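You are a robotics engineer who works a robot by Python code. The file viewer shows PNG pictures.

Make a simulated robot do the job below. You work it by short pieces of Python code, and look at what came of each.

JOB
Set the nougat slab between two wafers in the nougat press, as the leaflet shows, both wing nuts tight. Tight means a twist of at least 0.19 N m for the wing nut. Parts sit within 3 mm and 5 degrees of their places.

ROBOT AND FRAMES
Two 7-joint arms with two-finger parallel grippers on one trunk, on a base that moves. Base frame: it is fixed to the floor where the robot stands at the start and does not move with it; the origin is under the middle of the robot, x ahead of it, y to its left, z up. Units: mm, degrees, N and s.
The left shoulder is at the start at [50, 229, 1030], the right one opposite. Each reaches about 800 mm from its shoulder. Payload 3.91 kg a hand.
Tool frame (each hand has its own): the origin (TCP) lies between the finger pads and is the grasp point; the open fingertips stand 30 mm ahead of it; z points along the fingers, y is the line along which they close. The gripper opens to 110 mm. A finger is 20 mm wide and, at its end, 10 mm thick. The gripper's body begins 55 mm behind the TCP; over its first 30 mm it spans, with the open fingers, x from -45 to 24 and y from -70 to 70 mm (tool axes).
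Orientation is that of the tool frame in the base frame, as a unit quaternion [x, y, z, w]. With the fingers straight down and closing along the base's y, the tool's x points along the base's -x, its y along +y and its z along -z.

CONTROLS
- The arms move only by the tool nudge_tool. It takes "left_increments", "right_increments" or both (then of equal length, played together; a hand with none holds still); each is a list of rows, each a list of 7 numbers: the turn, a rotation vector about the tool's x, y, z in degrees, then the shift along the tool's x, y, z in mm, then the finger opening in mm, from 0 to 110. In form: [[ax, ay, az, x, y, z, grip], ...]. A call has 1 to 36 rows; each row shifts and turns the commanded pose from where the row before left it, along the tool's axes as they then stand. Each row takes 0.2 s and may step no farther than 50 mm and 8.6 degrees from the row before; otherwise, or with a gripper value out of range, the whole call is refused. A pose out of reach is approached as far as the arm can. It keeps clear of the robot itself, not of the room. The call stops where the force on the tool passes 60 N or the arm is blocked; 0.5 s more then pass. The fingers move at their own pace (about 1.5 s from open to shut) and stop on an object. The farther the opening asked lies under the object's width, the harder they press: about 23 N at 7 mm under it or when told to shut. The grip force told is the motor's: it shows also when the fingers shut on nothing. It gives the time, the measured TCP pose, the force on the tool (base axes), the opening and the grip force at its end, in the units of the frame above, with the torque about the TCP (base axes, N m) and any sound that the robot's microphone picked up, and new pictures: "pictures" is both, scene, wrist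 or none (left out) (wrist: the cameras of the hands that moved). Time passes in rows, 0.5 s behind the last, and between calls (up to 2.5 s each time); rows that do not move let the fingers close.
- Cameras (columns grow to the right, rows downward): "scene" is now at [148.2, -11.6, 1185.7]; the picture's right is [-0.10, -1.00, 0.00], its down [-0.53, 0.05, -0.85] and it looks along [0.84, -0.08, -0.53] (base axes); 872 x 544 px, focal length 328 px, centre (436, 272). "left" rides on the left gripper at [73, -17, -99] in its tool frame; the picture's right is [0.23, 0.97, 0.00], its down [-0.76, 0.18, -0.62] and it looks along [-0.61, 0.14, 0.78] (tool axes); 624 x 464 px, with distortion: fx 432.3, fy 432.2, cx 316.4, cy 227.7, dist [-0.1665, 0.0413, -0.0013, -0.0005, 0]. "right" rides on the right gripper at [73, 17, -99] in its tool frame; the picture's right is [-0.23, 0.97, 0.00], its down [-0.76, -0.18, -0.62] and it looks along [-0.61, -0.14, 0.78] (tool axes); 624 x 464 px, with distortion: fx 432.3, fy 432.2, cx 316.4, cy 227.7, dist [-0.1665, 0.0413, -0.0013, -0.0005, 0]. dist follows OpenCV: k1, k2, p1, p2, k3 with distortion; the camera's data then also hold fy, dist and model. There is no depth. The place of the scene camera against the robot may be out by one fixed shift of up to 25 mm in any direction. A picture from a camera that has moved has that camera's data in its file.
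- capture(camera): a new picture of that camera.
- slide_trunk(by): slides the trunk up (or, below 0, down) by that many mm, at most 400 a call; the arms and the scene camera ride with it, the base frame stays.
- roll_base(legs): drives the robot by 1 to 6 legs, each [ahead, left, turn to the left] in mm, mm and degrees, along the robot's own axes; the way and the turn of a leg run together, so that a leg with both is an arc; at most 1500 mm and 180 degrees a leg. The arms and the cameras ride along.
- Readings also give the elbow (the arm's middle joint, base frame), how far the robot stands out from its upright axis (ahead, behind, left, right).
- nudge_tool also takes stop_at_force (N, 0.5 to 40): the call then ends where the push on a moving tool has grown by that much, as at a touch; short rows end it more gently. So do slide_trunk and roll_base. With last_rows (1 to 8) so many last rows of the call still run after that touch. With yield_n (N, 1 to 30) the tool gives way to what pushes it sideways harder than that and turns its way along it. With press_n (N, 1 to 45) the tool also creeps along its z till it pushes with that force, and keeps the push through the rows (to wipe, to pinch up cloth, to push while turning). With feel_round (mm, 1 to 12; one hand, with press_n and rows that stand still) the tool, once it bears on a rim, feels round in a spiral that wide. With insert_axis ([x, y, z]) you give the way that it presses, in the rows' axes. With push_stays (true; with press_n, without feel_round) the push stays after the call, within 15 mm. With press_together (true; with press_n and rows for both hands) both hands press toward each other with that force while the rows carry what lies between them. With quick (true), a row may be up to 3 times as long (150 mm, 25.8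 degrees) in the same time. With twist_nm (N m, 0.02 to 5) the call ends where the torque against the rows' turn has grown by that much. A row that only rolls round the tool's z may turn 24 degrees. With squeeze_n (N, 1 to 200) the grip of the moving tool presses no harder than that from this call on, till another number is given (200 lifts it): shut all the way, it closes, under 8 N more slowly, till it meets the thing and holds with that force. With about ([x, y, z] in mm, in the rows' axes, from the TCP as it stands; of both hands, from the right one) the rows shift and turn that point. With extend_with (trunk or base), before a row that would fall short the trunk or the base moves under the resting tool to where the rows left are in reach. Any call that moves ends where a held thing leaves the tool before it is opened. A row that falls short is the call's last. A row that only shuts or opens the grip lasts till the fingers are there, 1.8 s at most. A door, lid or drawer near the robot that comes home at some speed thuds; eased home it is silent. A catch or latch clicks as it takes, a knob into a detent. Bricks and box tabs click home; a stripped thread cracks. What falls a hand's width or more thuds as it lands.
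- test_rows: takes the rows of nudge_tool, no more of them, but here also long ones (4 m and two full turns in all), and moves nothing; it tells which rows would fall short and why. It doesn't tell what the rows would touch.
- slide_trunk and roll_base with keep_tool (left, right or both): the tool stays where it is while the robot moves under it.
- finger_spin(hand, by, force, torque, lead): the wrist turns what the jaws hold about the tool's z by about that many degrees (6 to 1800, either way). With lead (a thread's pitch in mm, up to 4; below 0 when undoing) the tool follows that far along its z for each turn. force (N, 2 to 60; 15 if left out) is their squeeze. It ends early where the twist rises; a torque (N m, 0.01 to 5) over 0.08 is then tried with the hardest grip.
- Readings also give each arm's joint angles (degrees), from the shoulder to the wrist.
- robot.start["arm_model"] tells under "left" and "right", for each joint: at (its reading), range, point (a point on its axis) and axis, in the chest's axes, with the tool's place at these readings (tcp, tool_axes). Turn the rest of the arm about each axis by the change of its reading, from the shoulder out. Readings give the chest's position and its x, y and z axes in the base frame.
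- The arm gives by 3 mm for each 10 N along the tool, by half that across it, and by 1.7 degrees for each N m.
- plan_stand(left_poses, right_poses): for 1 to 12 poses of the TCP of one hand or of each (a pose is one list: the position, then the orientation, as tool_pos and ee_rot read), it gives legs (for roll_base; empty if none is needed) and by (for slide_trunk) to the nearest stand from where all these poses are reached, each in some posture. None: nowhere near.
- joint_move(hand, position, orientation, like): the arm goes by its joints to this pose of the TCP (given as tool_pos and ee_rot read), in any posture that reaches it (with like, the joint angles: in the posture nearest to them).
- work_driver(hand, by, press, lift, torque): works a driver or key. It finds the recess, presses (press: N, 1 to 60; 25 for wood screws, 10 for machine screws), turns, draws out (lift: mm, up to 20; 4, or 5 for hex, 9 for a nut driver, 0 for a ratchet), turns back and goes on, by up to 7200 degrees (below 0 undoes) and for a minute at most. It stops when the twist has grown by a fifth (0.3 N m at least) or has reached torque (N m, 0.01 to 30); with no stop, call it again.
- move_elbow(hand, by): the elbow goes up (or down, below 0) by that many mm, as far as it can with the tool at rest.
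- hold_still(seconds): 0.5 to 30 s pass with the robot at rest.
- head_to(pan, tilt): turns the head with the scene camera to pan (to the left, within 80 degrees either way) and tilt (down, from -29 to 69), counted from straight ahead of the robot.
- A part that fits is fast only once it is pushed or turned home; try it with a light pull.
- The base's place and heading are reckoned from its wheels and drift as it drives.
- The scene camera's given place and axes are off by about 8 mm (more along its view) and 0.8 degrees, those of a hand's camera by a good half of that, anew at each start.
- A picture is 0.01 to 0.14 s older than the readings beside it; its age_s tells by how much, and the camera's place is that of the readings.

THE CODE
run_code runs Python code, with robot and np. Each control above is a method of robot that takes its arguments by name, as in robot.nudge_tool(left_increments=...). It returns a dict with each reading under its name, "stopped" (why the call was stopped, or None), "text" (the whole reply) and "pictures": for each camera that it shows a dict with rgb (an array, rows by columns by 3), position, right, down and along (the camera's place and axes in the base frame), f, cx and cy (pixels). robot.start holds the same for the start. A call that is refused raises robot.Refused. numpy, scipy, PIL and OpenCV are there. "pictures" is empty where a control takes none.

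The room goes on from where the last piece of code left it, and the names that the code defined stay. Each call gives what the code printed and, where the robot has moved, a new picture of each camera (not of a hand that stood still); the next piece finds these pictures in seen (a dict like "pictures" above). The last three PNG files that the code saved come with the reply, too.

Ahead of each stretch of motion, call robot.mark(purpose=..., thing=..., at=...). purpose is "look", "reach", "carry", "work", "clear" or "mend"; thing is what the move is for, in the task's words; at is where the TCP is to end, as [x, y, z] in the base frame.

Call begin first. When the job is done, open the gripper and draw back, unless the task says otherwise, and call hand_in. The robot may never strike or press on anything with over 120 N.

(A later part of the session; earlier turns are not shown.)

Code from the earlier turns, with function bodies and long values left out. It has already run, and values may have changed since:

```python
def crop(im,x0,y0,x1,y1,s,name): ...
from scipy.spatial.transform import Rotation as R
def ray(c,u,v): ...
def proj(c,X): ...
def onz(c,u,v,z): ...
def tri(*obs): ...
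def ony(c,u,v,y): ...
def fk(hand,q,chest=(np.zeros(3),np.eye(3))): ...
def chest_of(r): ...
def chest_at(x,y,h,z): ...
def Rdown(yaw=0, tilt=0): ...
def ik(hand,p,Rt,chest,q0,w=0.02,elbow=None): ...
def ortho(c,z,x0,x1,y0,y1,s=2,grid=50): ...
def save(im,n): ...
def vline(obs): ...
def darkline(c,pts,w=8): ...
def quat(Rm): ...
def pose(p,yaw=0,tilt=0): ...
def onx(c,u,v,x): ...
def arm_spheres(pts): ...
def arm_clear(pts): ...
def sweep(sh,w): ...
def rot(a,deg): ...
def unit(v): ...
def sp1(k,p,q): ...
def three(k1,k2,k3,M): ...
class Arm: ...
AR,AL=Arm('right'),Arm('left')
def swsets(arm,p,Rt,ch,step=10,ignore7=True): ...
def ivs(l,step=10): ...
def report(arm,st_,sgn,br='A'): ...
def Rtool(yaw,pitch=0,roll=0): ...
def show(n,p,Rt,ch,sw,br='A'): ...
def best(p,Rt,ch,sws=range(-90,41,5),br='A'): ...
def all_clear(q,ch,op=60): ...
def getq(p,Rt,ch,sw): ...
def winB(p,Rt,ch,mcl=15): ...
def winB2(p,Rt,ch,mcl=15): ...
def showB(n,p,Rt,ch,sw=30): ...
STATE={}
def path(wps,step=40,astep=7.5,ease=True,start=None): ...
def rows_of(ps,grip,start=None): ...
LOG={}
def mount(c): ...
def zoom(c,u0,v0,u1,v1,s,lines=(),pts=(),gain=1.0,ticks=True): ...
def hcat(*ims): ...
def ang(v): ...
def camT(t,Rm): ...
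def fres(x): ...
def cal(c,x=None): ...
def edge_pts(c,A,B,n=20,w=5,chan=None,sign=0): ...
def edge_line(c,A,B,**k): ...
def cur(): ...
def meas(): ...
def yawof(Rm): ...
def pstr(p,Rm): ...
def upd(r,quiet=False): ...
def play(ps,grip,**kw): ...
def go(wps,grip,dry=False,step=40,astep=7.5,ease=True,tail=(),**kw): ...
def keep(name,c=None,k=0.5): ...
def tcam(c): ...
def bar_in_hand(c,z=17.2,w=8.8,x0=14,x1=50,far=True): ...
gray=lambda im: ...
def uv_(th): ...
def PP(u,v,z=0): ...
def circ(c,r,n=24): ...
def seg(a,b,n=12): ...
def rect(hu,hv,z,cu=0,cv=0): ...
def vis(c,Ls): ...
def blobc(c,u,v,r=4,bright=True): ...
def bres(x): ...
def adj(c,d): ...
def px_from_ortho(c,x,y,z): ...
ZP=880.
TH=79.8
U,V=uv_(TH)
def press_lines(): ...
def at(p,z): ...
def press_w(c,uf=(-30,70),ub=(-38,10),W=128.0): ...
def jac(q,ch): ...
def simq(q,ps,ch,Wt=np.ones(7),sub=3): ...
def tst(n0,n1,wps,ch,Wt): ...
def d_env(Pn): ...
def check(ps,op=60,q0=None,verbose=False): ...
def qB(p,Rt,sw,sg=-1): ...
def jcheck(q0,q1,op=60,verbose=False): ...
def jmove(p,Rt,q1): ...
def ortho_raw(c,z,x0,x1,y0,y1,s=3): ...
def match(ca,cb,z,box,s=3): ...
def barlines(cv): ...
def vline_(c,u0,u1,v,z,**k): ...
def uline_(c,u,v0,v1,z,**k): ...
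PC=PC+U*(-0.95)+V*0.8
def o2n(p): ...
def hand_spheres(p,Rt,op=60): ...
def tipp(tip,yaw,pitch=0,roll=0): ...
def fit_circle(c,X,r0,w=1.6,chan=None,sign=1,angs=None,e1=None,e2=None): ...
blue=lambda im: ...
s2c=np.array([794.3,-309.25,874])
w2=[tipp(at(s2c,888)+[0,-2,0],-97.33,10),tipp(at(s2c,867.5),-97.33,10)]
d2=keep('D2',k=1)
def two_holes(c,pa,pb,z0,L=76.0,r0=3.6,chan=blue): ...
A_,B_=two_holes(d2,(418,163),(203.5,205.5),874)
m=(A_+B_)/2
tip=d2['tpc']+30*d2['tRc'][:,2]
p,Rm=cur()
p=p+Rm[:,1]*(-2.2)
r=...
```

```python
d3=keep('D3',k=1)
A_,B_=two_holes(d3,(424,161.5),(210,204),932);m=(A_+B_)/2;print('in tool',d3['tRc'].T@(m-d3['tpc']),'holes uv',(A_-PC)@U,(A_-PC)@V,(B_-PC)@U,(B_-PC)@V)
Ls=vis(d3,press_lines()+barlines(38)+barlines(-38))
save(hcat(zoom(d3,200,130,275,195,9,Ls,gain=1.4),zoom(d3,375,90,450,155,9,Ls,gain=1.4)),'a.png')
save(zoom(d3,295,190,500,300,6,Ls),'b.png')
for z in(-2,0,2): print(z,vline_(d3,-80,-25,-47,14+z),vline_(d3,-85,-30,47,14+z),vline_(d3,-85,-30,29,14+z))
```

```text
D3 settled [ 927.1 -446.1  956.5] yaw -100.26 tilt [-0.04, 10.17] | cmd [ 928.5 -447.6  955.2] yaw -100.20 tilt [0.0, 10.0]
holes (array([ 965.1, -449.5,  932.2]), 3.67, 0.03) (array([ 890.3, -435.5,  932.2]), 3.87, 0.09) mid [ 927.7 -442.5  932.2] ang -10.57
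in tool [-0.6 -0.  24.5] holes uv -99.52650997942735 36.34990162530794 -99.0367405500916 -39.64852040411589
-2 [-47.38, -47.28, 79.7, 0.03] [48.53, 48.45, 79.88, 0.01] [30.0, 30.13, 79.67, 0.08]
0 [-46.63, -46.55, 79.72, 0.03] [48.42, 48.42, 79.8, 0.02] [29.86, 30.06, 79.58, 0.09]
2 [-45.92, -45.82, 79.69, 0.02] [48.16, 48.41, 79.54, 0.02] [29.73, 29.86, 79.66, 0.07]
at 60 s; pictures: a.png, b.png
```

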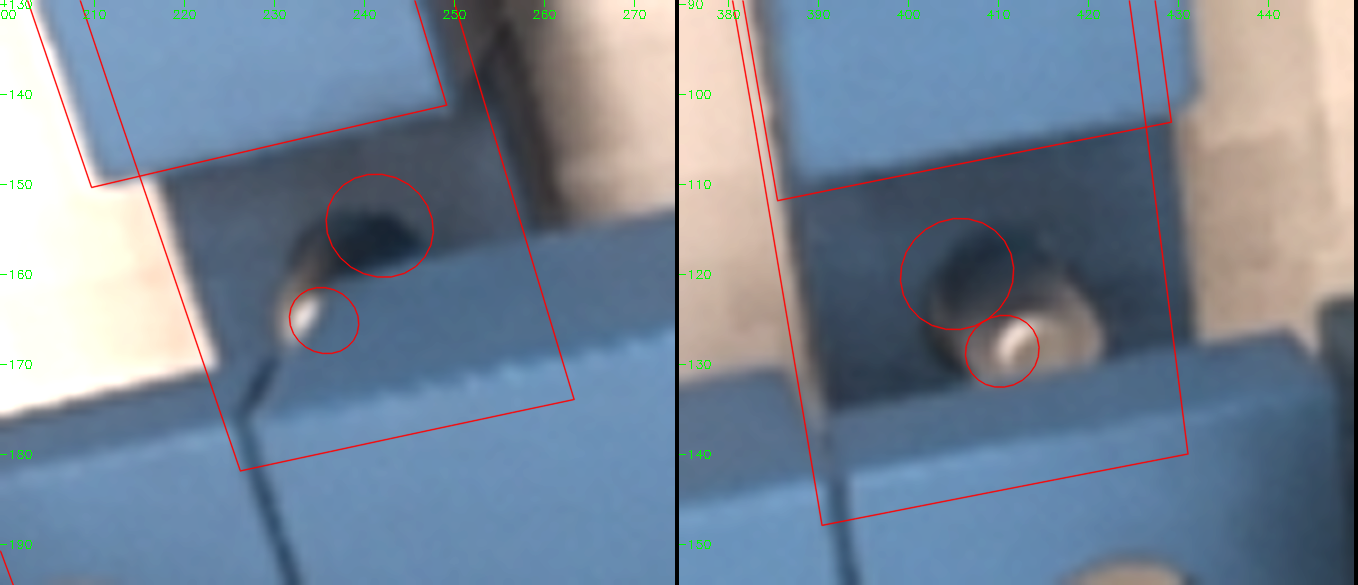

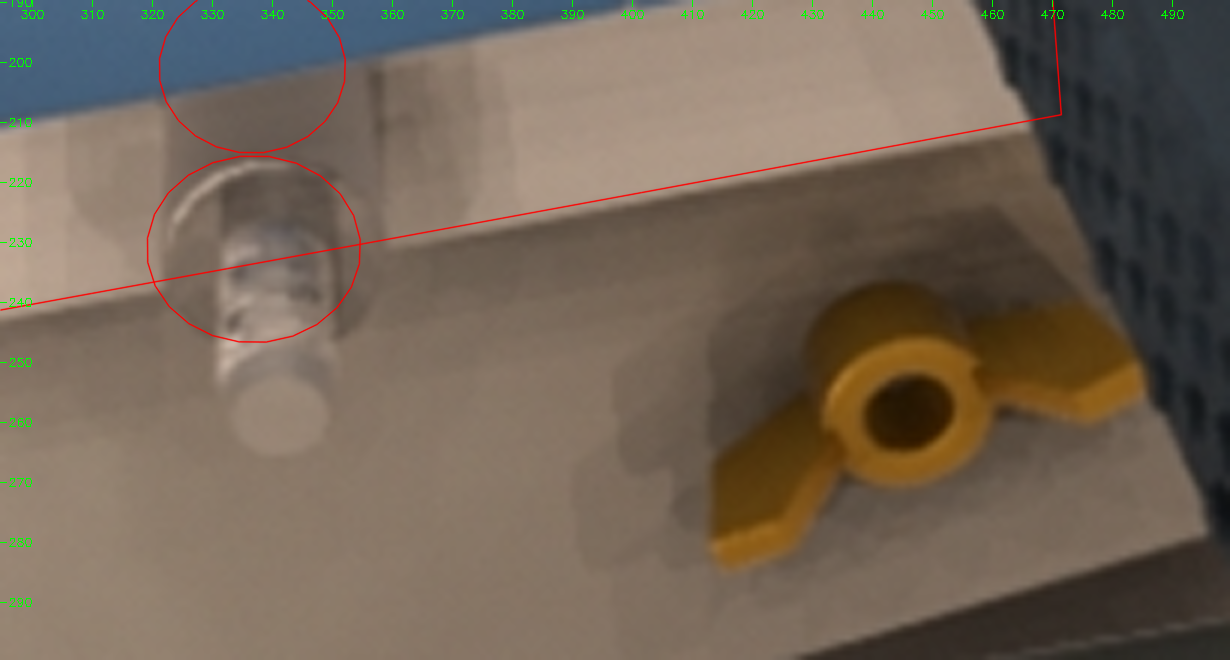

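```python
pb_=onz(d3,414.5,128,ZP+15);print((pb_-PC)@U,(pb_-PC)@V)
PC=PC+V*1.1
def held_move(m,target,dyaw=0):
    """pose that brings the held point m to target, turning by dyaw about it"""
    p,Rm=cur();Rz=R.from_euler('z',dyaw,degrees=True).as_matrix();return np.array(target)+Rz@(p-m),Rz@Rm
pt,Rt=held_move(m,at(PP(-99,0),904.8),0.3)
robot.mark(purpose='carry',thing='short bar',at=[float(pt[0]),float(pt[1]),float(pt[2]-10)])
r=go([(pt,Rt)],0,step=12)
```

```text
-98.79826188499479 39.56801637963193
rows 5 hand [ 49. 147. 198.] arm [ 47. 165. 131.] margins [116.  15.  32.  58.  20.  67.  91.] end q [  54.  129. -115.   84.  144.  -46.   80.] sw 34 maxstep 1.0
t 61.5 | meas [ 927.6 -445.4  928.3] yaw -100.33 tilt [-0.15, 10.03] F [0.1, 0.2, -1.5] T [-0.01, -0.03, 0.02] open 93.2 gf 22.9
  q [  55.  130. -115.   85.  142.  -45.   82.] el [705.6, -431.7, 1317.3] sw 34 cl [ 50. 167. 133. 210.] chz 1221.8
   right joints allow a turn about the tool's z of: [100.0, -270.0]
at 61 s; pictures: scene, right
```

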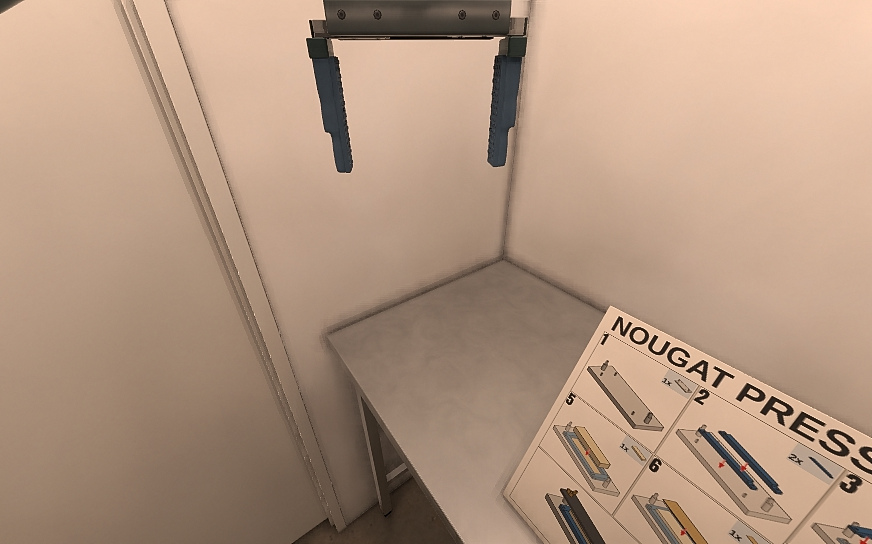

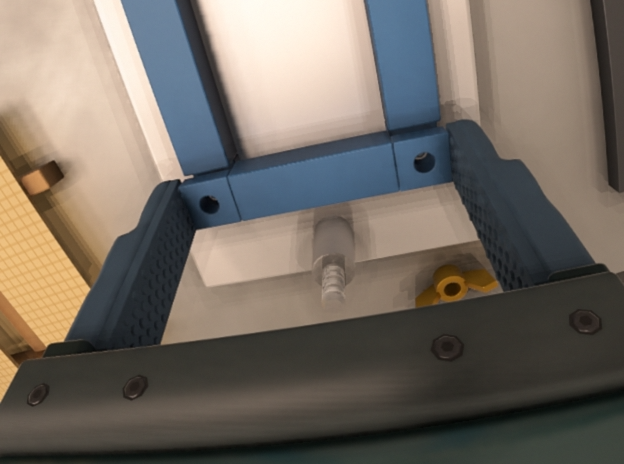

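```python
d4=keep('D4',k=1)
A_,B_=two_holes(d4,(424,161.5),(210,204),904);m=(A_+B_)/2;print('in tool',d4['tRc'].T@(m-d4['tpc']),'mid uv',(m-PC)@U,(m-PC)@V)
for c,nm in((d3,'d3'),(d4,'d4')):
  for z in(-1,1): print(nm,z,vline_(c,-80,-40,-47,14+z),vline_(c,-85,-45,47,14+z),'end',uline_(c,-149,-55,-20,z,chan=gray),uline_(c,-149,20,45,z,chan=gray))
Ls=vis(d4,press_lines()+barlines(38)+barlines(-38))
save(hcat(zoom(d4,170,150,250,230,8,Ls,gain=1.6),zoom(d4,375,105,455,185,8,Ls,gain=1.6)),'a.png')
```

```text
D4 settled [ 929.8 -445.4  928.2] yaw -100.32 tilt [-0.11, 10.0] | cmd [ 929.8 -446.4  929.1] yaw -99.96 tilt [-0.04, 10.17]
holes (array([ 967.8, -448.8,  904.6]), 3.6, 0.03) (array([ 893.1, -434.9,  904.6]), 3.57, 0.03) mid [ 930.4 -441.8  904.6] ang -10.52
in tool [-0.5 -0.1 23.9] mid uv -98.1263889513754 -0.20276755406498717
d3 -1 [-48.11, -48.04, 79.7, 0.02] [47.65, 47.86, 79.49, 0.02] end [-150.17, -150.47, -10.69, 0.04] [-150.41, -150.29, -9.91, 0.03]
d3 1 [-47.39, -47.3, 79.67, 0.02] [47.29, 47.51, 79.49, 0.02] end [-149.07, -149.35, -10.67, 0.04] [-149.29, -149.21, -10.01, 0.02]
d4 -1 [-48.4, -48.28, 79.63, 0.0] [47.08, 47.41, 79.33, 0.02] end [-148.83, -149.01, -10.49, 0.02] [-148.97, -148.96, -10.18, 0.03]
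d4 1 [-47.62, -47.48, 79.6, 0.02] [46.7, 47.01, 79.36, 0.03] end [-147.53, -147.7, -10.47, 0.02] [-147.68, -147.65, -10.14, 0.02]
at 61 s; pictures: a.png
```

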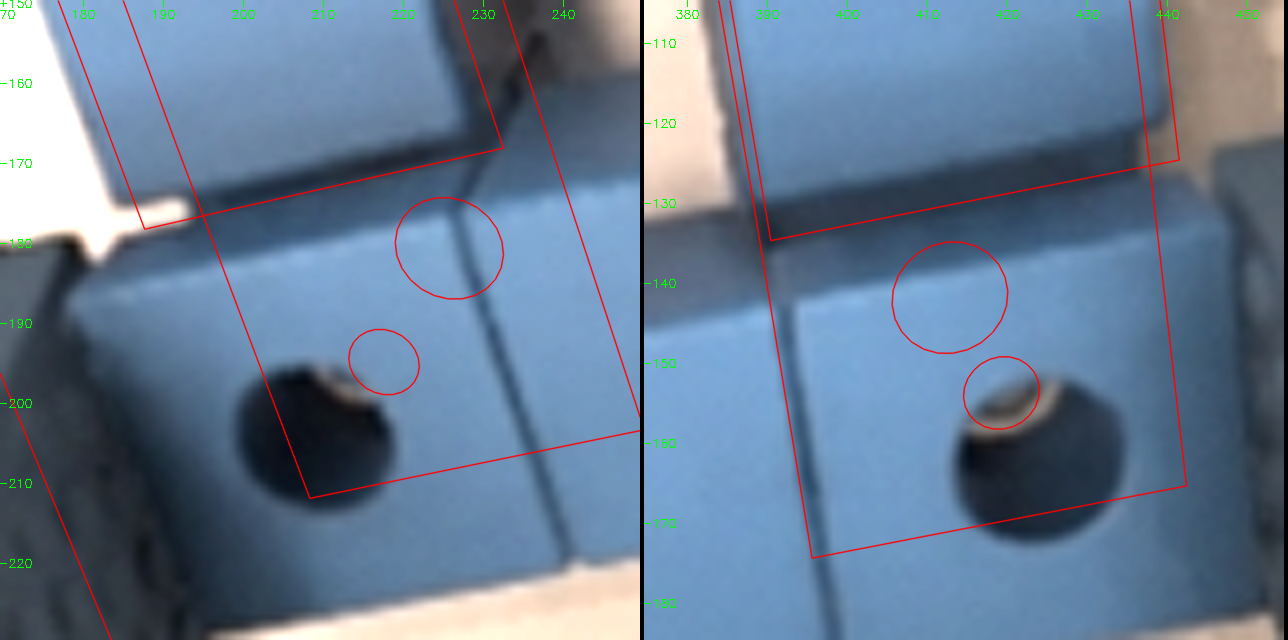

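```python
ps=[held_move(m,at(PP(-97.4,-0.3),z),0.2) for z in (903,900.5,898,895.5,892.5)]
r=play(ps,0,stop_at_force=4)
```

```text
t 62.6 | meas [ 927.9 -444.7  927.2] yaw -99.86 tilt [-0.03, 10.02] F [-0.1, -0.2, -0.4] T [0.04, 0.02, 0.04] open 93.2 gf 22.4
  q [  55.  129. -115.   85.  142.  -45.   81.] el [703.6, -429.5, 1317.8] sw 34 cl [ 50. 167. 132. 209.] chz 1221.7
   right joints allow a turn about the tool's z of: [100.0, -270.0] | stopped in row 3 (right hand): the force on the tool changed by as much as was asked; the commanded pose now lies on the row's line, as far along as the tool got
at 63 s; pictures: scene
```

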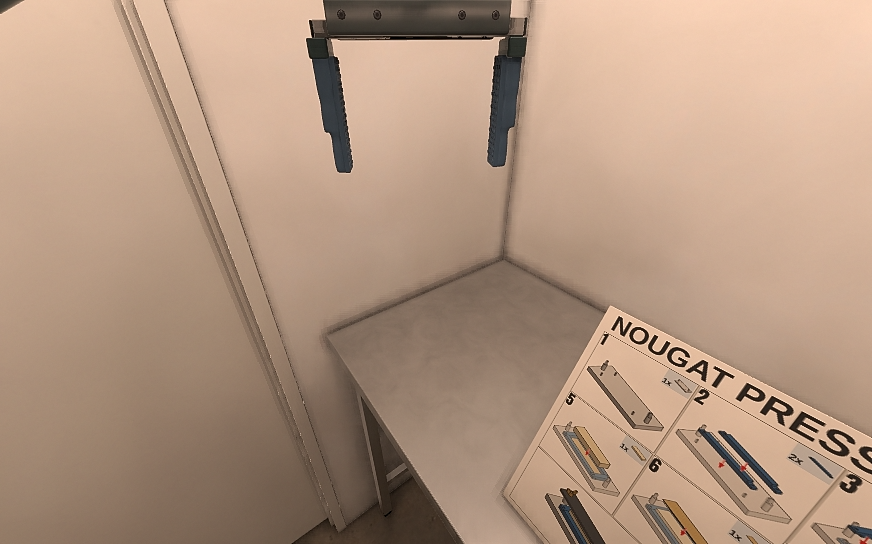

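```python
d5=keep('D5',robot.capture(camera='right')['pictures']['right'],k=1)
A_,B_=two_holes(d5,(424,161.5),(210,204),904);m=(A_+B_)/2;print('in tool',d5['tRc'].T@(m-d5['tpc']),'mid uv',(m-PC)@U,(m-PC)@V)
for z in(-1,1): print(z,vline_(d5,-80,-40,-47,14+z),vline_(d5,-85,-45,47,14+z),'end',uline_(d5,-149,-55,-20,z,chan=gray),uline_(d5,-149,20,45,z,chan=gray))
save(hcat(zoom(d5,170,150,250,230,8,gain=1.8),zoom(d5,375,105,455,185,8,gain=1.8)),'a.png')
save(zoom(d5,100,0,560,330,3,gain=1.3),'b.png')
```

```text
D5 settled [ 931.4 -445.   927.7] yaw -99.77 tilt [-0.21, 10.03] | cmd [ 927.9 -444.7  927.2] yaw -99.86 tilt [-0.03, 10.02]
holes (array([ 969.4, -448. ,  903.9]), 3.6, 0.04) (array([ 894.6, -434.7,  903.9]), 3.59, 0.03) mid [ 932.  -441.3  903.9] ang -10.06
in tool [-0.5 -0.1 24. ] mid uv -97.373231703214 1.2771391282318798
-1 [-48.11, -47.96, 79.59, 0.02] [48.37, 48.27, 79.95, 0.02] end [-150.04, -150.28, -10.59, 0.03] [-150.24, -150.22, -10.15, 0.02]
1 [-47.18, -47.05, 79.6, 0.02] [48.29, 48.22, 79.9, 0.01] end [-148.7, -148.96, -10.62, 0.03] [-148.92, -148.88, -10.12, 0.03]
at 63 s; pictures: a.png, b.png
```

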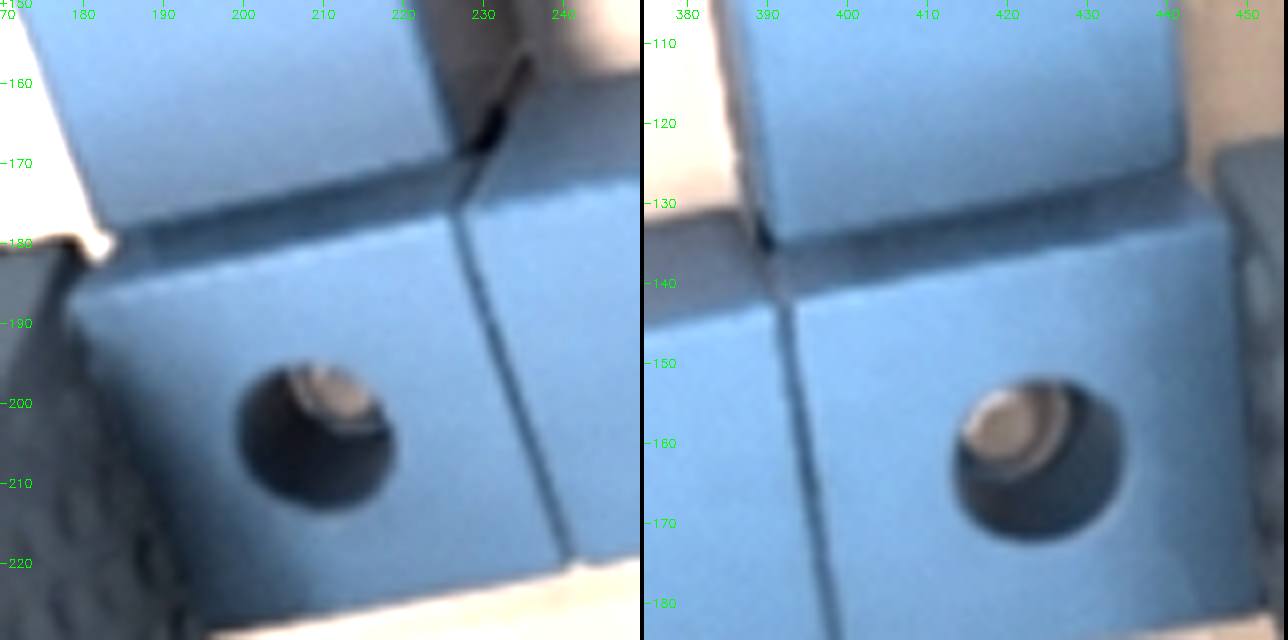

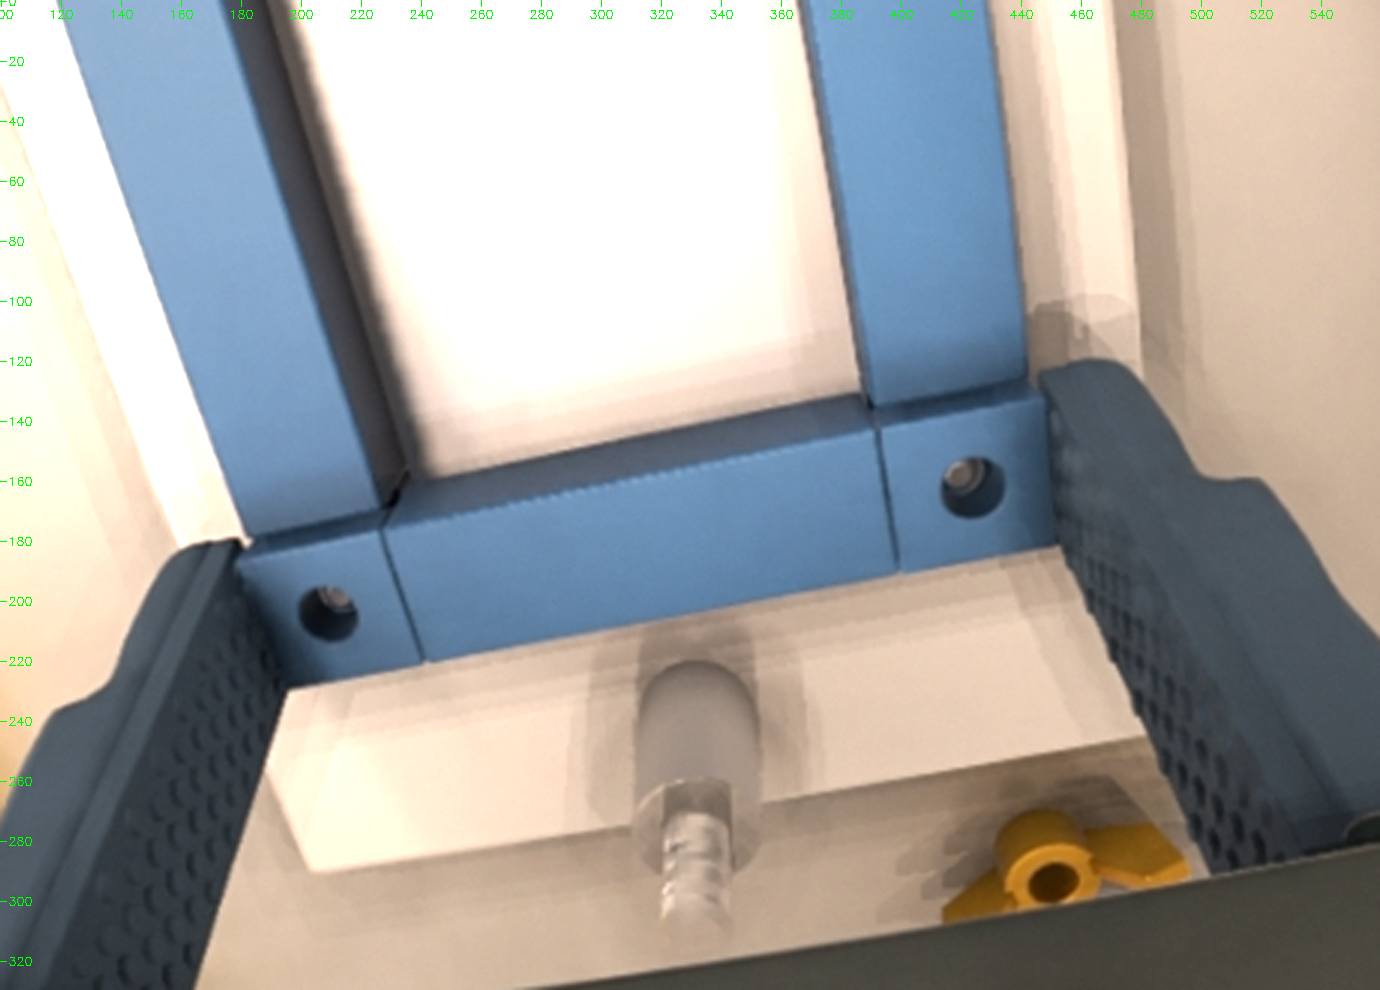

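```python
for z in(894,895,896):
    a=onz(d5,418.6,157.3,z);b=onz(d5,212.3,198.3,z)
    print(z,np.linalg.norm(a-b).round(2),'pin-hole back',((a-A_)@U).round(2),((a-A_)@V).round(2),'front',((b-B_)@U).round(2),((b-B_)@V).round(2))
print('bar near top edge',uline_(d5,-88.4,-20,20,23.9,chan=lambda im:im[...,2],w=3),'far',uline_(d5,-106.4,-20,20,23.9))
print('steps',(onz(d5,415,130.3,895)-PC)@U,(onz(d5,205,173.7,895)-PC)@U)
```

```text
894 77.77 pin-hole back -1.71 -0.21 front -1.83 -1.98
895 77.24 pin-hole back -1.32 -0.35 front -1.44 -1.58
896 76.71 pin-hole back -0.94 -0.48 front -1.05 -1.19
bar near top edge [-88.63, -88.41, -9.89, 0.04] far [-106.19, -106.04, -9.97, 0.02]
steps -88.61089529186164 -88.87122179941134
at 63 s; pictures: none, as the robot has not moved
```

```python
t_=m-1.1*U-0.8*V
ps=[held_move(m,at(t_,z),-0.15) for z in (903.7,902,900,898,896,893.5)]
r=play(ps,0,stop_at_force=6)
```

```text
t 64.0 | meas [ 927.3 -446.5  927.2] yaw -99.86 tilt [-0.03, 10.02] F [1.3, -0.7, 0.2] T [-0.01, -0.04, 0.01] open 93.2 gf 22.9
  q [  55.  130. -115.   85.  142.  -45.   81.] el [703.6, -429.5, 1317.8] sw 34 cl [ 50. 168. 132. 208.] chz 1221.7
   right joints allow a turn about the tool's z of: [100.0, -270.0] | stopped in row 4 (right hand): the force on the tool changed by as much as was asked; the commanded pose now lies on the row's line, as far along as the tool got
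at 64 s; pictures: scene
```

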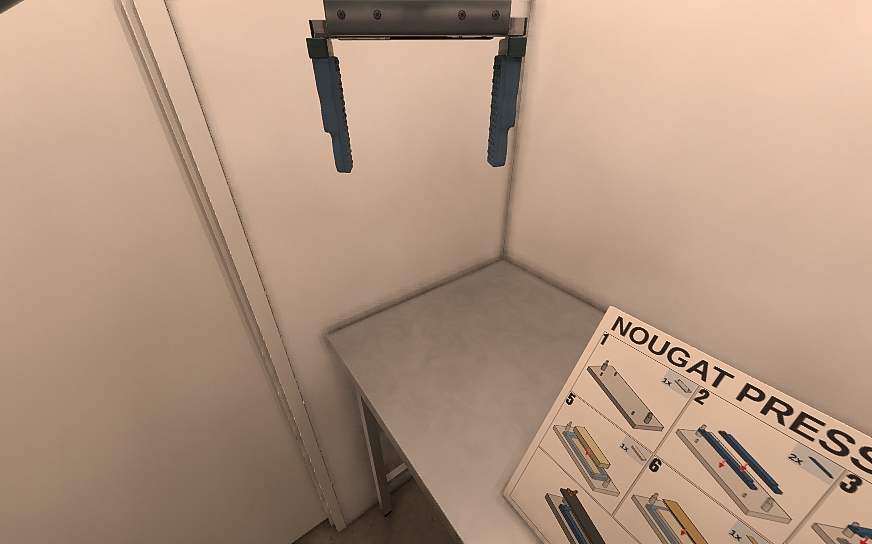

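```python
d6=keep('D6',robot.capture(camera='right')['pictures']['right'],k=1)
A_,B_=two_holes(d6,(424,161.5),(210,204),904);m=(A_+B_)/2;print('in tool',d6['tRc'].T@(m-d6['tpc']),'mid uv',(m-PC)@U,(m-PC)@V)
for z in(1,): print(z,vline_(d6,-80,-40,-47,14+z),vline_(d6,-85,-45,47,14+z),'end',uline_(d6,-149,-55,-20,z,chan=gray),uline_(d6,-149,20,45,z,chan=gray))
save(np.vstack([hcat(zoom(c,170,150,250,230,8,gain=1.8),zoom(c,375,105,455,185,8,gain=1.8)) for c in(d5,d6)]),'a.png')
```

```text
D6 settled [ 929.5 -444.7  927.4] yaw -99.70 tilt [-0.11, 10.0] | cmd [ 927.3 -446.5  927.2] yaw -99.86 tilt [-0.03, 10.02]
holes (array([ 967.6, -447.6,  903.8]), 3.6, 0.04) (array([ 892.7, -434.6,  903.8]), 3.58, 0.04) mid [ 930.1 -441.1  903.8] ang -9.89
in tool [-0.5 -0.1 23.9] mid uv -97.45180644713992 -0.6139184276474249
1 [-48.36, -48.28, 79.68, 0.02] [47.71, 47.74, 79.75, 0.02] end [-148.23, -148.34, -10.37, 0.04] [-148.19, -148.02, -9.81, 0.02]
at 64 s; pictures: a.png
```

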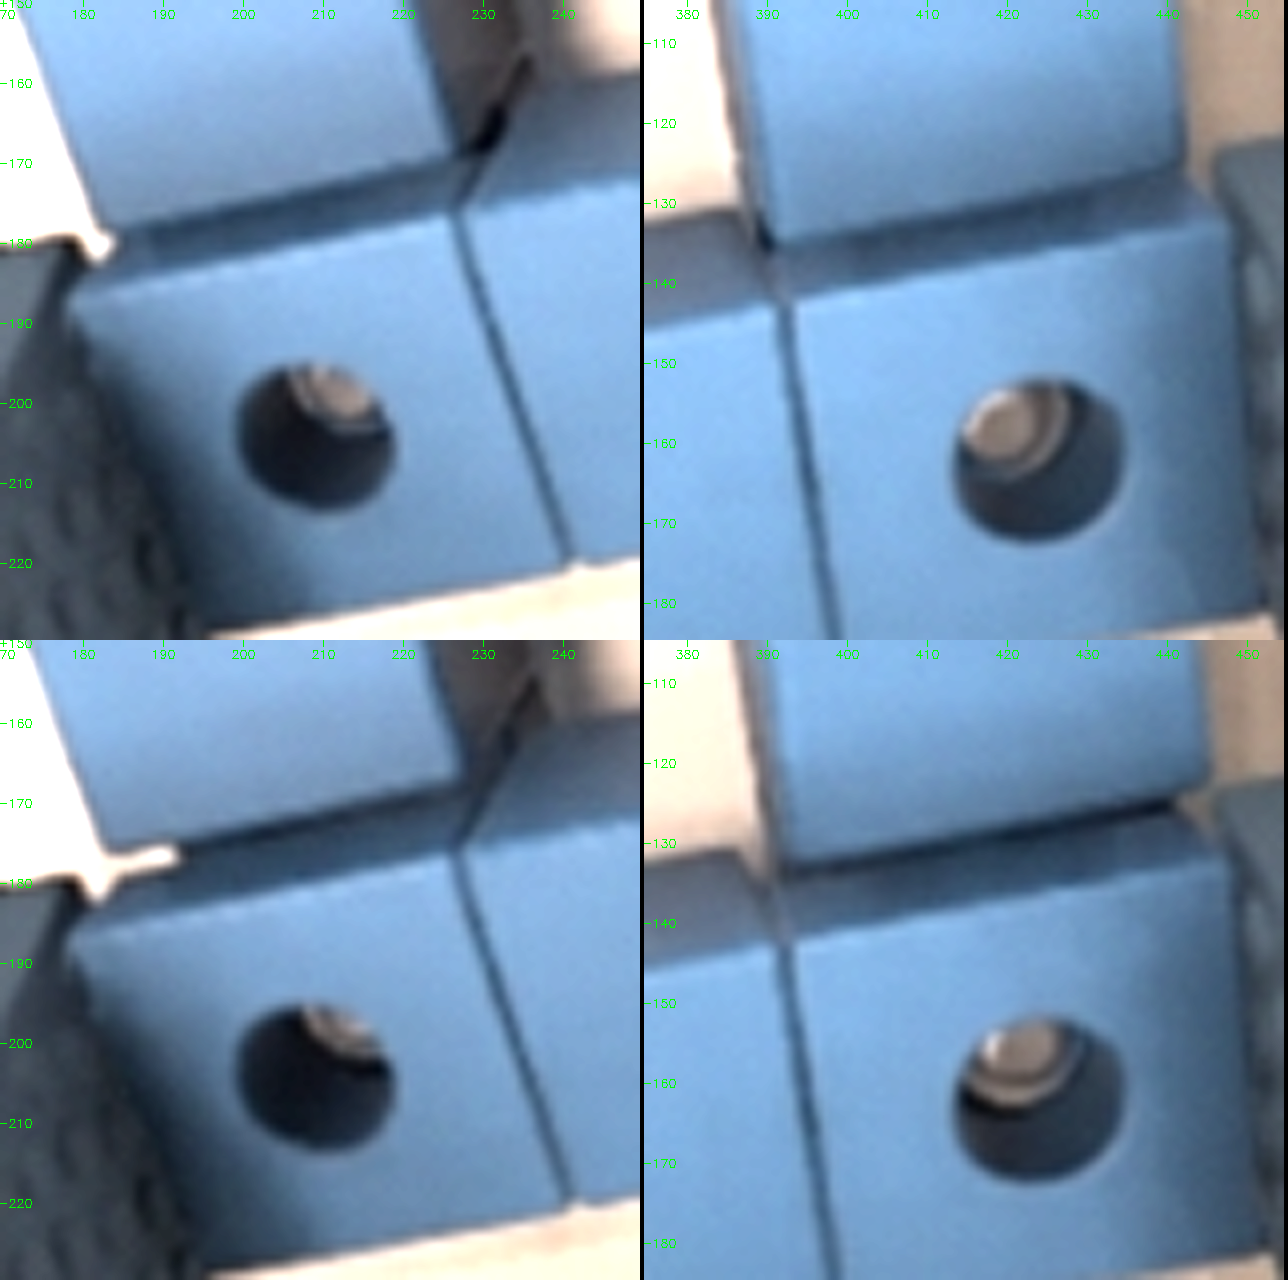

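```python
for z in(896,897,898):
    a=onz(d6,421.9,155.2,z);b=onz(d6,214.3,195.6,z)
    print(z,np.linalg.norm(a-b).round(2),'pin-hole back',((a-A_)@U).round(2),((a-A_)@V).round(2),'front',((b-B_)@U).round(2),((b-B_)@V).round(2))
B2ch=lambda im:im[...,2]
for z in(0,2):
    print(z,'base',vline_(d6,-75,-35,-64,z,chan=gray,w=6),vline_(d6,-80,-40,64,z,chan=gray,w=6))
    print('  bars',vline_(d6,-80,-40,-47.5,14+z),vline_(d6,-80,-40,-29.8,14+z,chan=B2ch,w=4),vline_(d6,-80,-40,29.5,14+z,chan=blue,w=4),vline_(d6,-80,-40,47.5,14+z))
print('middle part lines',[((onz(d6,*p,903.8)-PC)@V).round(2) for p in((227,177),(241,219),(392.3,144),(398,184))])
print('middle bottom edge',[((onz(d6,*p,z)-PC)@U).round(2) for z in(889.8,887.8) for p in((240,159.5),(385,130.5))])
fc=d6['tpc']+d6['tRc']@[9.1,47.5,30];print('finger corner',(fc-PC)@U,(fc-PC)@V,fc[2],proj(d6,fc))
save(hcat(zoom(d6,215,140,265,190,14,gain=1.8),zoom(d6,365,105,465,155,9,gain=1.8)),'a.png')
```

```text
896 76.72 pin-hole back -0.36 0.7 front -0.08 -0.02
897 76.19 pin-hole back 0.02 0.56 front 0.3 0.37
898 75.65 pin-hole back 0.4 0.42 front 0.69 0.76
0 base [-65.17, -65.11, 79.71, 0.02] [64.9, 64.91, 79.78, 0.04]
  bars [-48.85, -48.77, 79.67, 0.02] [-30.77, -30.66, 79.65, 0.01] [29.6, 29.61, 79.79, 0.06] [47.94, 47.96, 79.77, 0.02]
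2 base [-64.13, -64.09, 79.74, 0.02] [64.32, 64.33, 79.79, 0.04]
  bars [-48.01, -47.95, 79.72, 0.02] [-30.21, -30.11, 79.66, 0.02] [29.43, 29.45, 79.77, 0.06] [47.52, 47.54, 79.76, 0.02]
middle part lines [np.float64(-28.93), np.float64(-28.96), np.float64(27.88), np.float64(27.79)]
middle bottom edge [np.float64(-88.1), np.float64(-88.23), np.float64(-88.71), np.float64(-88.83)]
finger corner -86.5650661675257 46.866276419293406 899.5441265441359 [[446.1 122.9]]
at 64 s; pictures: a.png
```

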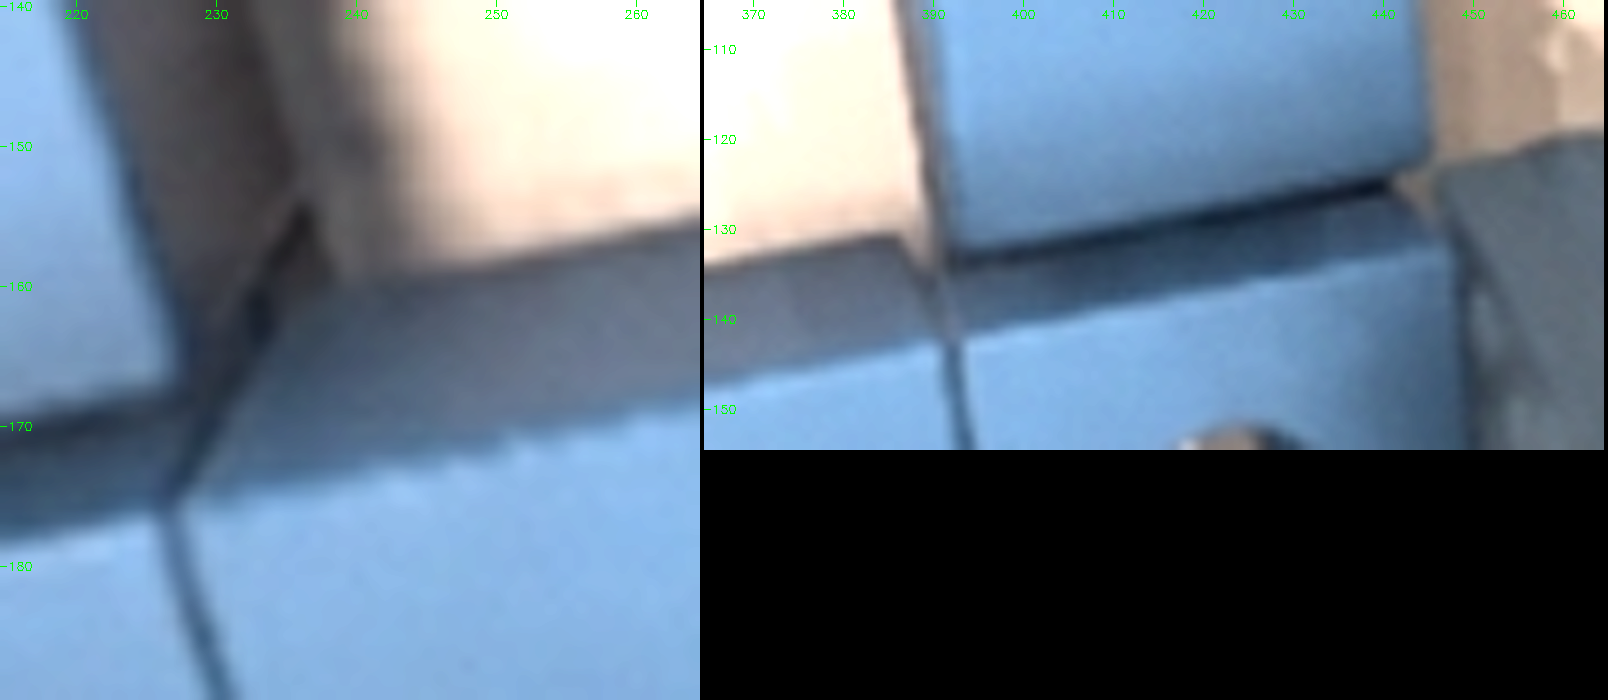

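```python
p,Rm=cur()
robot.mark(purpose='carry',thing='short bar',at=[float(a) for a in p])
r=play([(p,Rm)],[101])
d7=keep('D7',robot.capture(camera='right')['pictures']['right'],k=1)
save(zoom(d7,100,0,560,330,3,gain=1.3),'b.png')
```

```text
t 64.5 | meas [ 927.2 -446.5  927.2] yaw -99.86 tilt [-0.03, 10.02] F [-0.1, 0.2, -0.3] T [-0.01, -0.03, -0.02] open 101.1 gf 0.1
  q [  55.  130. -115.   85.  142.  -45.   81.] el [703.6, -429.5, 1317.8] sw 34 cl [ 50. 168. 132. 208.] chz 1221.8
   right joints allow a turn about the tool's z of: [100.0, -270.0]
D7 settled [ 929.5 -444.8  927.4] yaw -99.70 tilt [-0.11, 10.01] | cmd [ 929.5 -444.7  927.4] yaw -99.70 tilt [-0.11, 10.0]
at 65 s; pictures: scene, right, b.png
```

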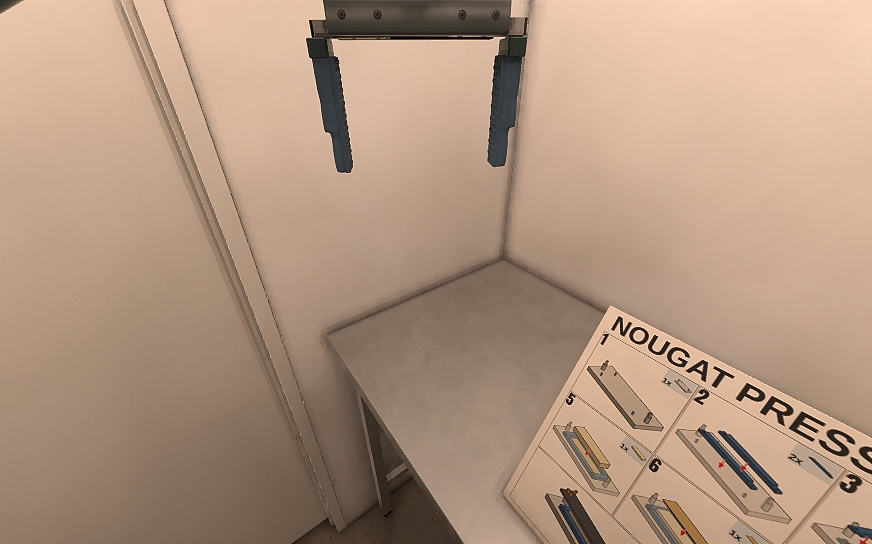

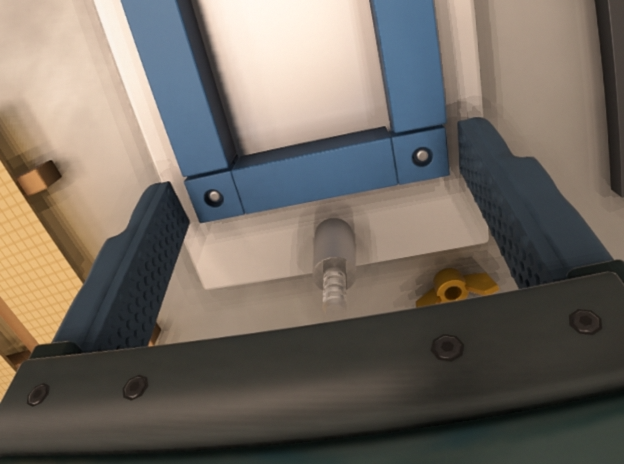

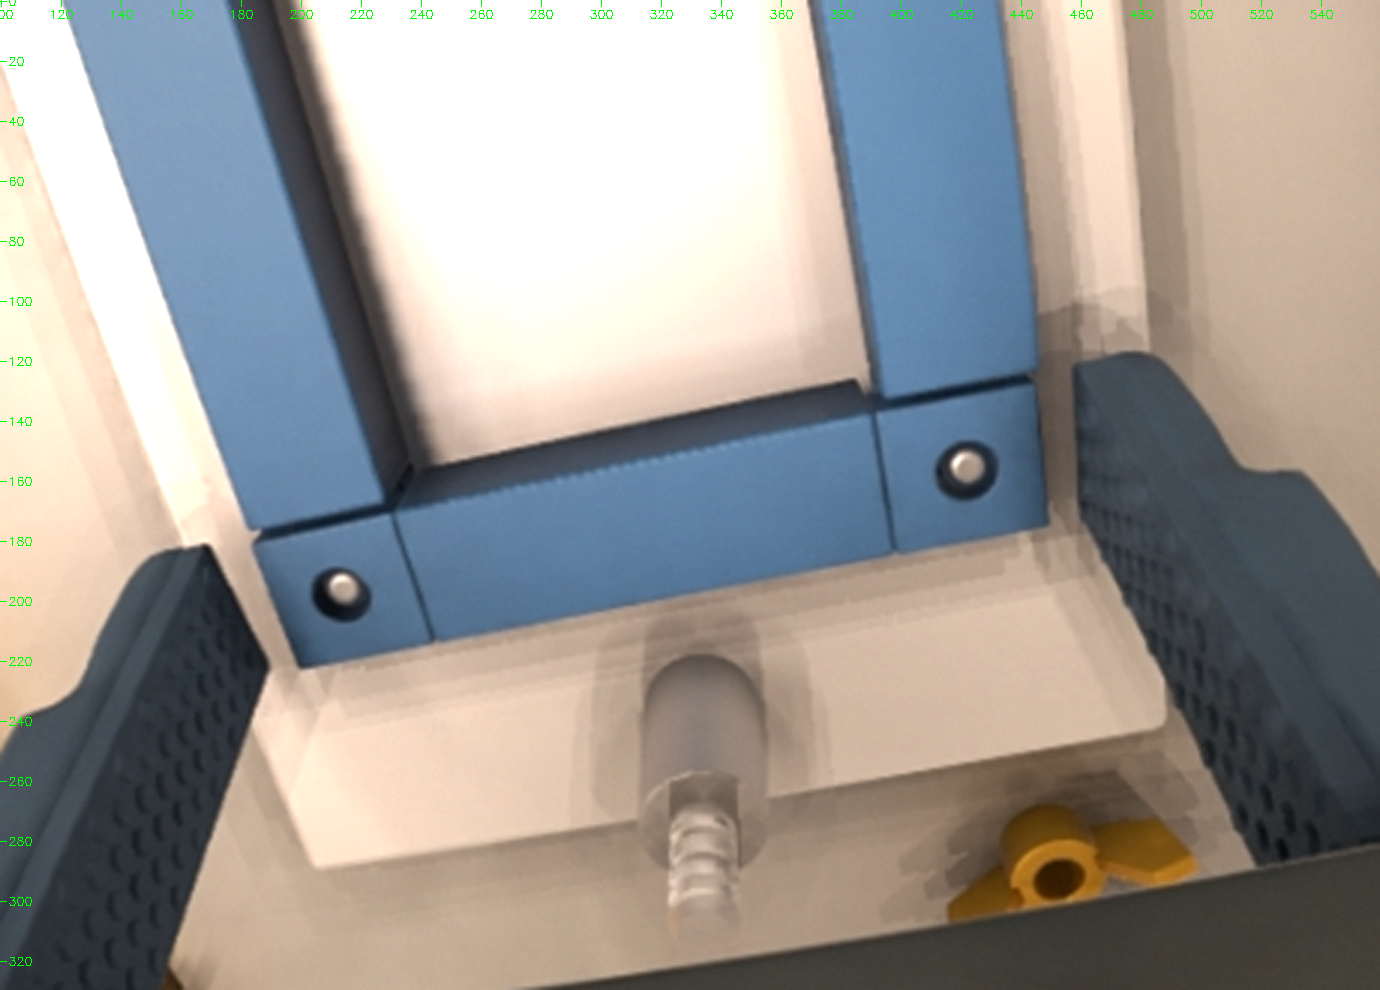

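```python
s1c=np.array([675.6,-313.4,874])
def scan(n,pose,ch,op=110):
    o=[]
    for sw in range(-80,70,10):
        for q,m in AR.solve(pose[0],pose[1],ch,sw):
            if q[1]>93 and m>3:
                cl=all_clear(q,ch,op)[:3].min()
                if cl>8:o.append('%d:%s c%d'%(sw,np.round(q).astype(int).tolist(),cl))
    print(n);print('   '+'\n   '.join(o[::2] if len(o)>6 else o))
ch0=chest_of(STATE);ch1=(ch0[0]+[0,0,58],ch0[1])
for ch in(ch0,ch1):
    print('--- trunk',ch[0][2])
    scan('s1 hover',tipp(at(s1c,920)+[-3,-35,0],79.6,-8),ch);scan('s1 grasp',tipp(at(s1c,869),79.6,-8),ch)
    scan('w1 -92',tipp((678,-447,872),-93),ch,70);scan('w1 88',tipp((678,-447,872),87),ch,70)
```

```text
--- trunk 1221.8
s1 hover
   -60:[-50, 118, -96, 140, -84, -62, 136] c46
   -50:[-31, 120, -108, 140, -87, -53, 135] c55
   -40:[-15, 124, -118, 140, -90, -43, 135] c55
   -30:[-2, 129, -125, 140, -93, -34, 135] c55
   -20:[9, 134, -129, 140, -98, -24, 137] c55
   -10:[19, 140, -132, 140, -107, -15, 143] c55
s1 grasp
   -50:[-45, 114, -84, 141, -69, -52, 127] c16
   -40:[-22, 115, -101, 141, -69, -43, 122] c17
   -30:[-2, 118, -116, 141, -67, -34, 116] c17
   -20:[14, 122, -126, 141, -63, -25, 108] c17
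   -10:[26, 128, -132, 141, -53, -17, 94] c17
   0:[36, 135, -136, 141, -27, -11, 64] c17
   10:[45, 141, -138, 141, 22, -11, 11] c17
w1 -92
   -60:[-45, 106, -98, 123, -80, -54, -50] c53
   -50:[-18, 109, -119, 123, -83, -45, -51] c70
   -40:[2, 114, -132, 123, -87, -36, -53] c70
   -30:[15, 120, -139, 123, -91, -27, -53] c70
   -20:[25, 127, -142, 123, -98, -18, -51] c70
   -10:[33, 134, -143, 123, -111, -10, -42] c70
   0:[40, 141, -143, 123, 0, 4, -157] c70
w1 88
   -60:[-45, 106, -98, 123, -80, -54, 130] c16
   -50:[-18, 109, -119, 123, -83, -45, 129] c16
   -40:[2, 114, -132, 123, -87, -36, 127] c16
   -30:[15, 120, -139, 123, -91, -27, 127] c16
   -20:[25, 127, -142, 123, -97, -18, 129] c16
   -10:[33, 134, -143, 123, -111, -10, 138] c16
   0:[40, 141, -143, 123, 0, 4, 23] c16
--- trunk 1279.8
s1 hover
   -60:[-61, 110, -76, 134, -73, -59, 132] c54
   -50:[-34, 110, -97, 134, -75, -50, 129] c55
   -40:[-10, 113, -116, 134, -76, -41, 125] c55
   -30:[8, 117, -128, 134, -77, -32, 122] c55
   -20:[22, 123, -136, 134, -76, -23, 117] c55
   -10:[32, 130, -140, 134, -72, -14, 109] c55
   0:[40, 137, -141, 134, -49, -6, 82] c55
s1 grasp
   -50:[-62, 106, -61, 133, -59, -51, 123] c17
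   -40:[-26, 103, -91, 133, -58, -43, 116] c17
   -30:[8, 106, -121, 133, -56, -35, 108] c17
   -20:[30, 112, -137, 133, -50, -27, 97] c17
w1 -92
   -50:[-14, 100, -117, 117, -74, -42, -56] c70
   -50:[-14, 100, -117, 117, 106, 42, 124] c70
   -40:[16, 105, -141, 117, -77, -34, -59] c70
   -40:[16, 105, -141, 117, 103, 34, 121] c70
w1 88
   -50:[-14, 100, -117, 117, -74, -42, 124] c16
   -50:[-14, 100, -117, 117, 106, 42, -56] c16
   -40:[16, 105, -141, 117, -77, -34, 121] c16
   -40:[16, 105, -141, 117, 103, 34, -59] c16
at 65 s; pictures: none, as the robot has not moved
```

```python
p,Rm=cur()
up=(p+[-8,6,60],Rtool(-95,6))
qa=check(path([up]),106)[-1]
hv=tipp(at(s1c,922)+[-3,-32,0],79.6,-8)
gp=tipp(at(s1c,870),79.6,-8)
for sw in(-25,-15):
    q1=qB(*hv,sw,1);jcheck(qa,q1,106,verbose=sw==-15)
    q2=check(path([tipp(at(s1c,890)+[0,-4,0],79.6,-8),gp],start=hv),106,q0=q1)[-1]
    q3=check(path([tipp(at(s1c,885)+[0,-5,0],79.6,-8),tipp((730,-365,925),79.6,-8),tipp((860,-350,935),79.6,-8),tipp(PP(99,0,46),79.8,-8),tipp(PP(99,0,10),79.8,-8)],start=gp),94,q0=q2)[-1]
```

```text
rows 4 hand [ 54. 138. 173.] arm [ 52. 166. 136.] margins [112.  11.  34.  53.  23.  66.  89.] end q [  46.  136. -104.   91.  139.  -49.   83.] sw 35 maxstep 4.0
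joint path clear [ 45. 143.  53.  30.] dev 65 lowest 926 tilt 10 q1 [   3.  132. -127.  140.   85.   29.  -44.]
rows 4 hand [113. 394.  17.] arm [152. 279.  61.] margins [ 71.  16.  21.   2.  49.  87. 103.] end q [   9.  121. -123.  141.  115.   28.  -69.] sw -23 maxstep 13.0
rows 13 hand [ 87. 112.  23.] arm [125. 135.  70.] margins [ 25.   8.  21.   2.  56.  77. 108.] end q [-41. 133. -61. 102.  52.  33.  41.] sw -18 maxstep 21.0
[ 922. -439.  987.] -95 [ 67. 143. 151. 100.]
[ 900. -450.  970.] -78 [ 64. 161. 143.  82.]
[ 879. -459.  957.] -59 [ 48. 180. 121.  66.]
[ 856. -463.  947.] -41 [ 40. 207. 109.  53.]
[ 832. -462.  939.] -22 [ 43. 242. 111.  43.]
[ 807. -457.  934.] -4 [ 44. 284. 103.  36.]
[ 781. -446.  931.] 14 [ 57. 299.  96.  35.]
[ 754. -429.  931.] 32 [ 79. 315.  81.  37.]
[ 726. -407.  935.] 49 [ 91. 338.  61.  43.]
[ 698. -381.  941.] 65 [ 93. 347.  66.  52.]
[ 672. -349.  952.] 80 [103. 342.  53.  64.]
joint path clear [ 40. 143.  53.  35.] dev 67 lowest 931 tilt 10 q1 [  14.  138. -130.  140.   79.   19.  -41.]
rows 4 hand [113. 394.  17.] arm [137. 303.  61.] margins [84.  8. 17.  2. 45. 92. 97.] end q [  18.  124. -128.  141.  119.   23.  -75.] sw -17 maxstep 24.0
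rows 13 hand [ 87. 112.  23.] arm [ 91. 135.  70.] margins [86. -7. 16.  2. 31. 78. 85.] end q [ 24. 118. -81. 102. 129. -32. -59.] sw 34 maxstep 22.0
at 65 s; pictures: none, as the robot has not moved
```

```python
up=(p+[-10,8,80],Rtool(-95,6))
hv=tipp(at(s1c,940)+[-3,-50,0],79.6,-8)
qa=check(path([up]),106)[-1];q1=qB(*hv,-25,1);jcheck(qa,q1,106)
robot.mark(purpose='clear',thing='short bar',at=[float(a) for a in up[0]])
r=go([(p+[0,0,20],Rm),up],106,step=30)
if r and not r['stopped']:
    LOG['D8']=dict(robot.capture(camera='right')['pictures']['right']);save(LOG['D8']['rgb'],'a.png')
    robot.mark(purpose='reach',thing='second short bar',at=[float(a) for a in hv[0]])
    r=jmove(*hv,q1)
```

```text
rows 5 hand [ 54. 137. 168.] arm [ 52. 166. 135.] margins [110.   9.  34.  51.  23.  64.  89.] end q [  44.  138. -102.   93.  139.  -51.   83.] sw 36 maxstep 4.0
joint path clear [ 25. 146.  73.  47.] dev 76 lowest 946 tilt 14 q1 [   3.  135. -130.  138.   73.   31.  -34.]
rows 5 hand [ 51. 136. 168.] arm [ 49. 165. 135.] margins [110.   9.  34.  51.  22.  64.  89.] end q [  44.  138. -102.   93.  139.  -51.   83.] sw 36 maxstep 4.0
t 66.0 | meas [ 918.  -439.1 1005.9] yaw -95.28 tilt [0.02, 5.76] F [-0.2, 0.0, 0.5] T [0.01, 0.0, -0.01] open 105.9 gf 0.0
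  q [  44.  138. -102.   93.  138.  -51.   84.] el [680.0, -413.9, 1376.4] sw 35 cl [ 69. 173. 156. 289.] chz 1221.8
   right joints allow a turn about the tool's z of: [100.0, -270.0]
t 68.9 | meas [ 672.2 -367.   968.7] yaw 79.67 tilt [-0.01, -8.22] F [0.5, -0.5, -0.2] T [-0.02, -0.02, 0.0] open 105.9 gf 0.0
  q [   3.  135. -130.  138.   73.   30.  -35.] el [757.4, -307.9, 1432.7] sw -24 cl [123. 314. 117. 251.] chz 1221.5
at 69 s; pictures: scene, right, a.png
```

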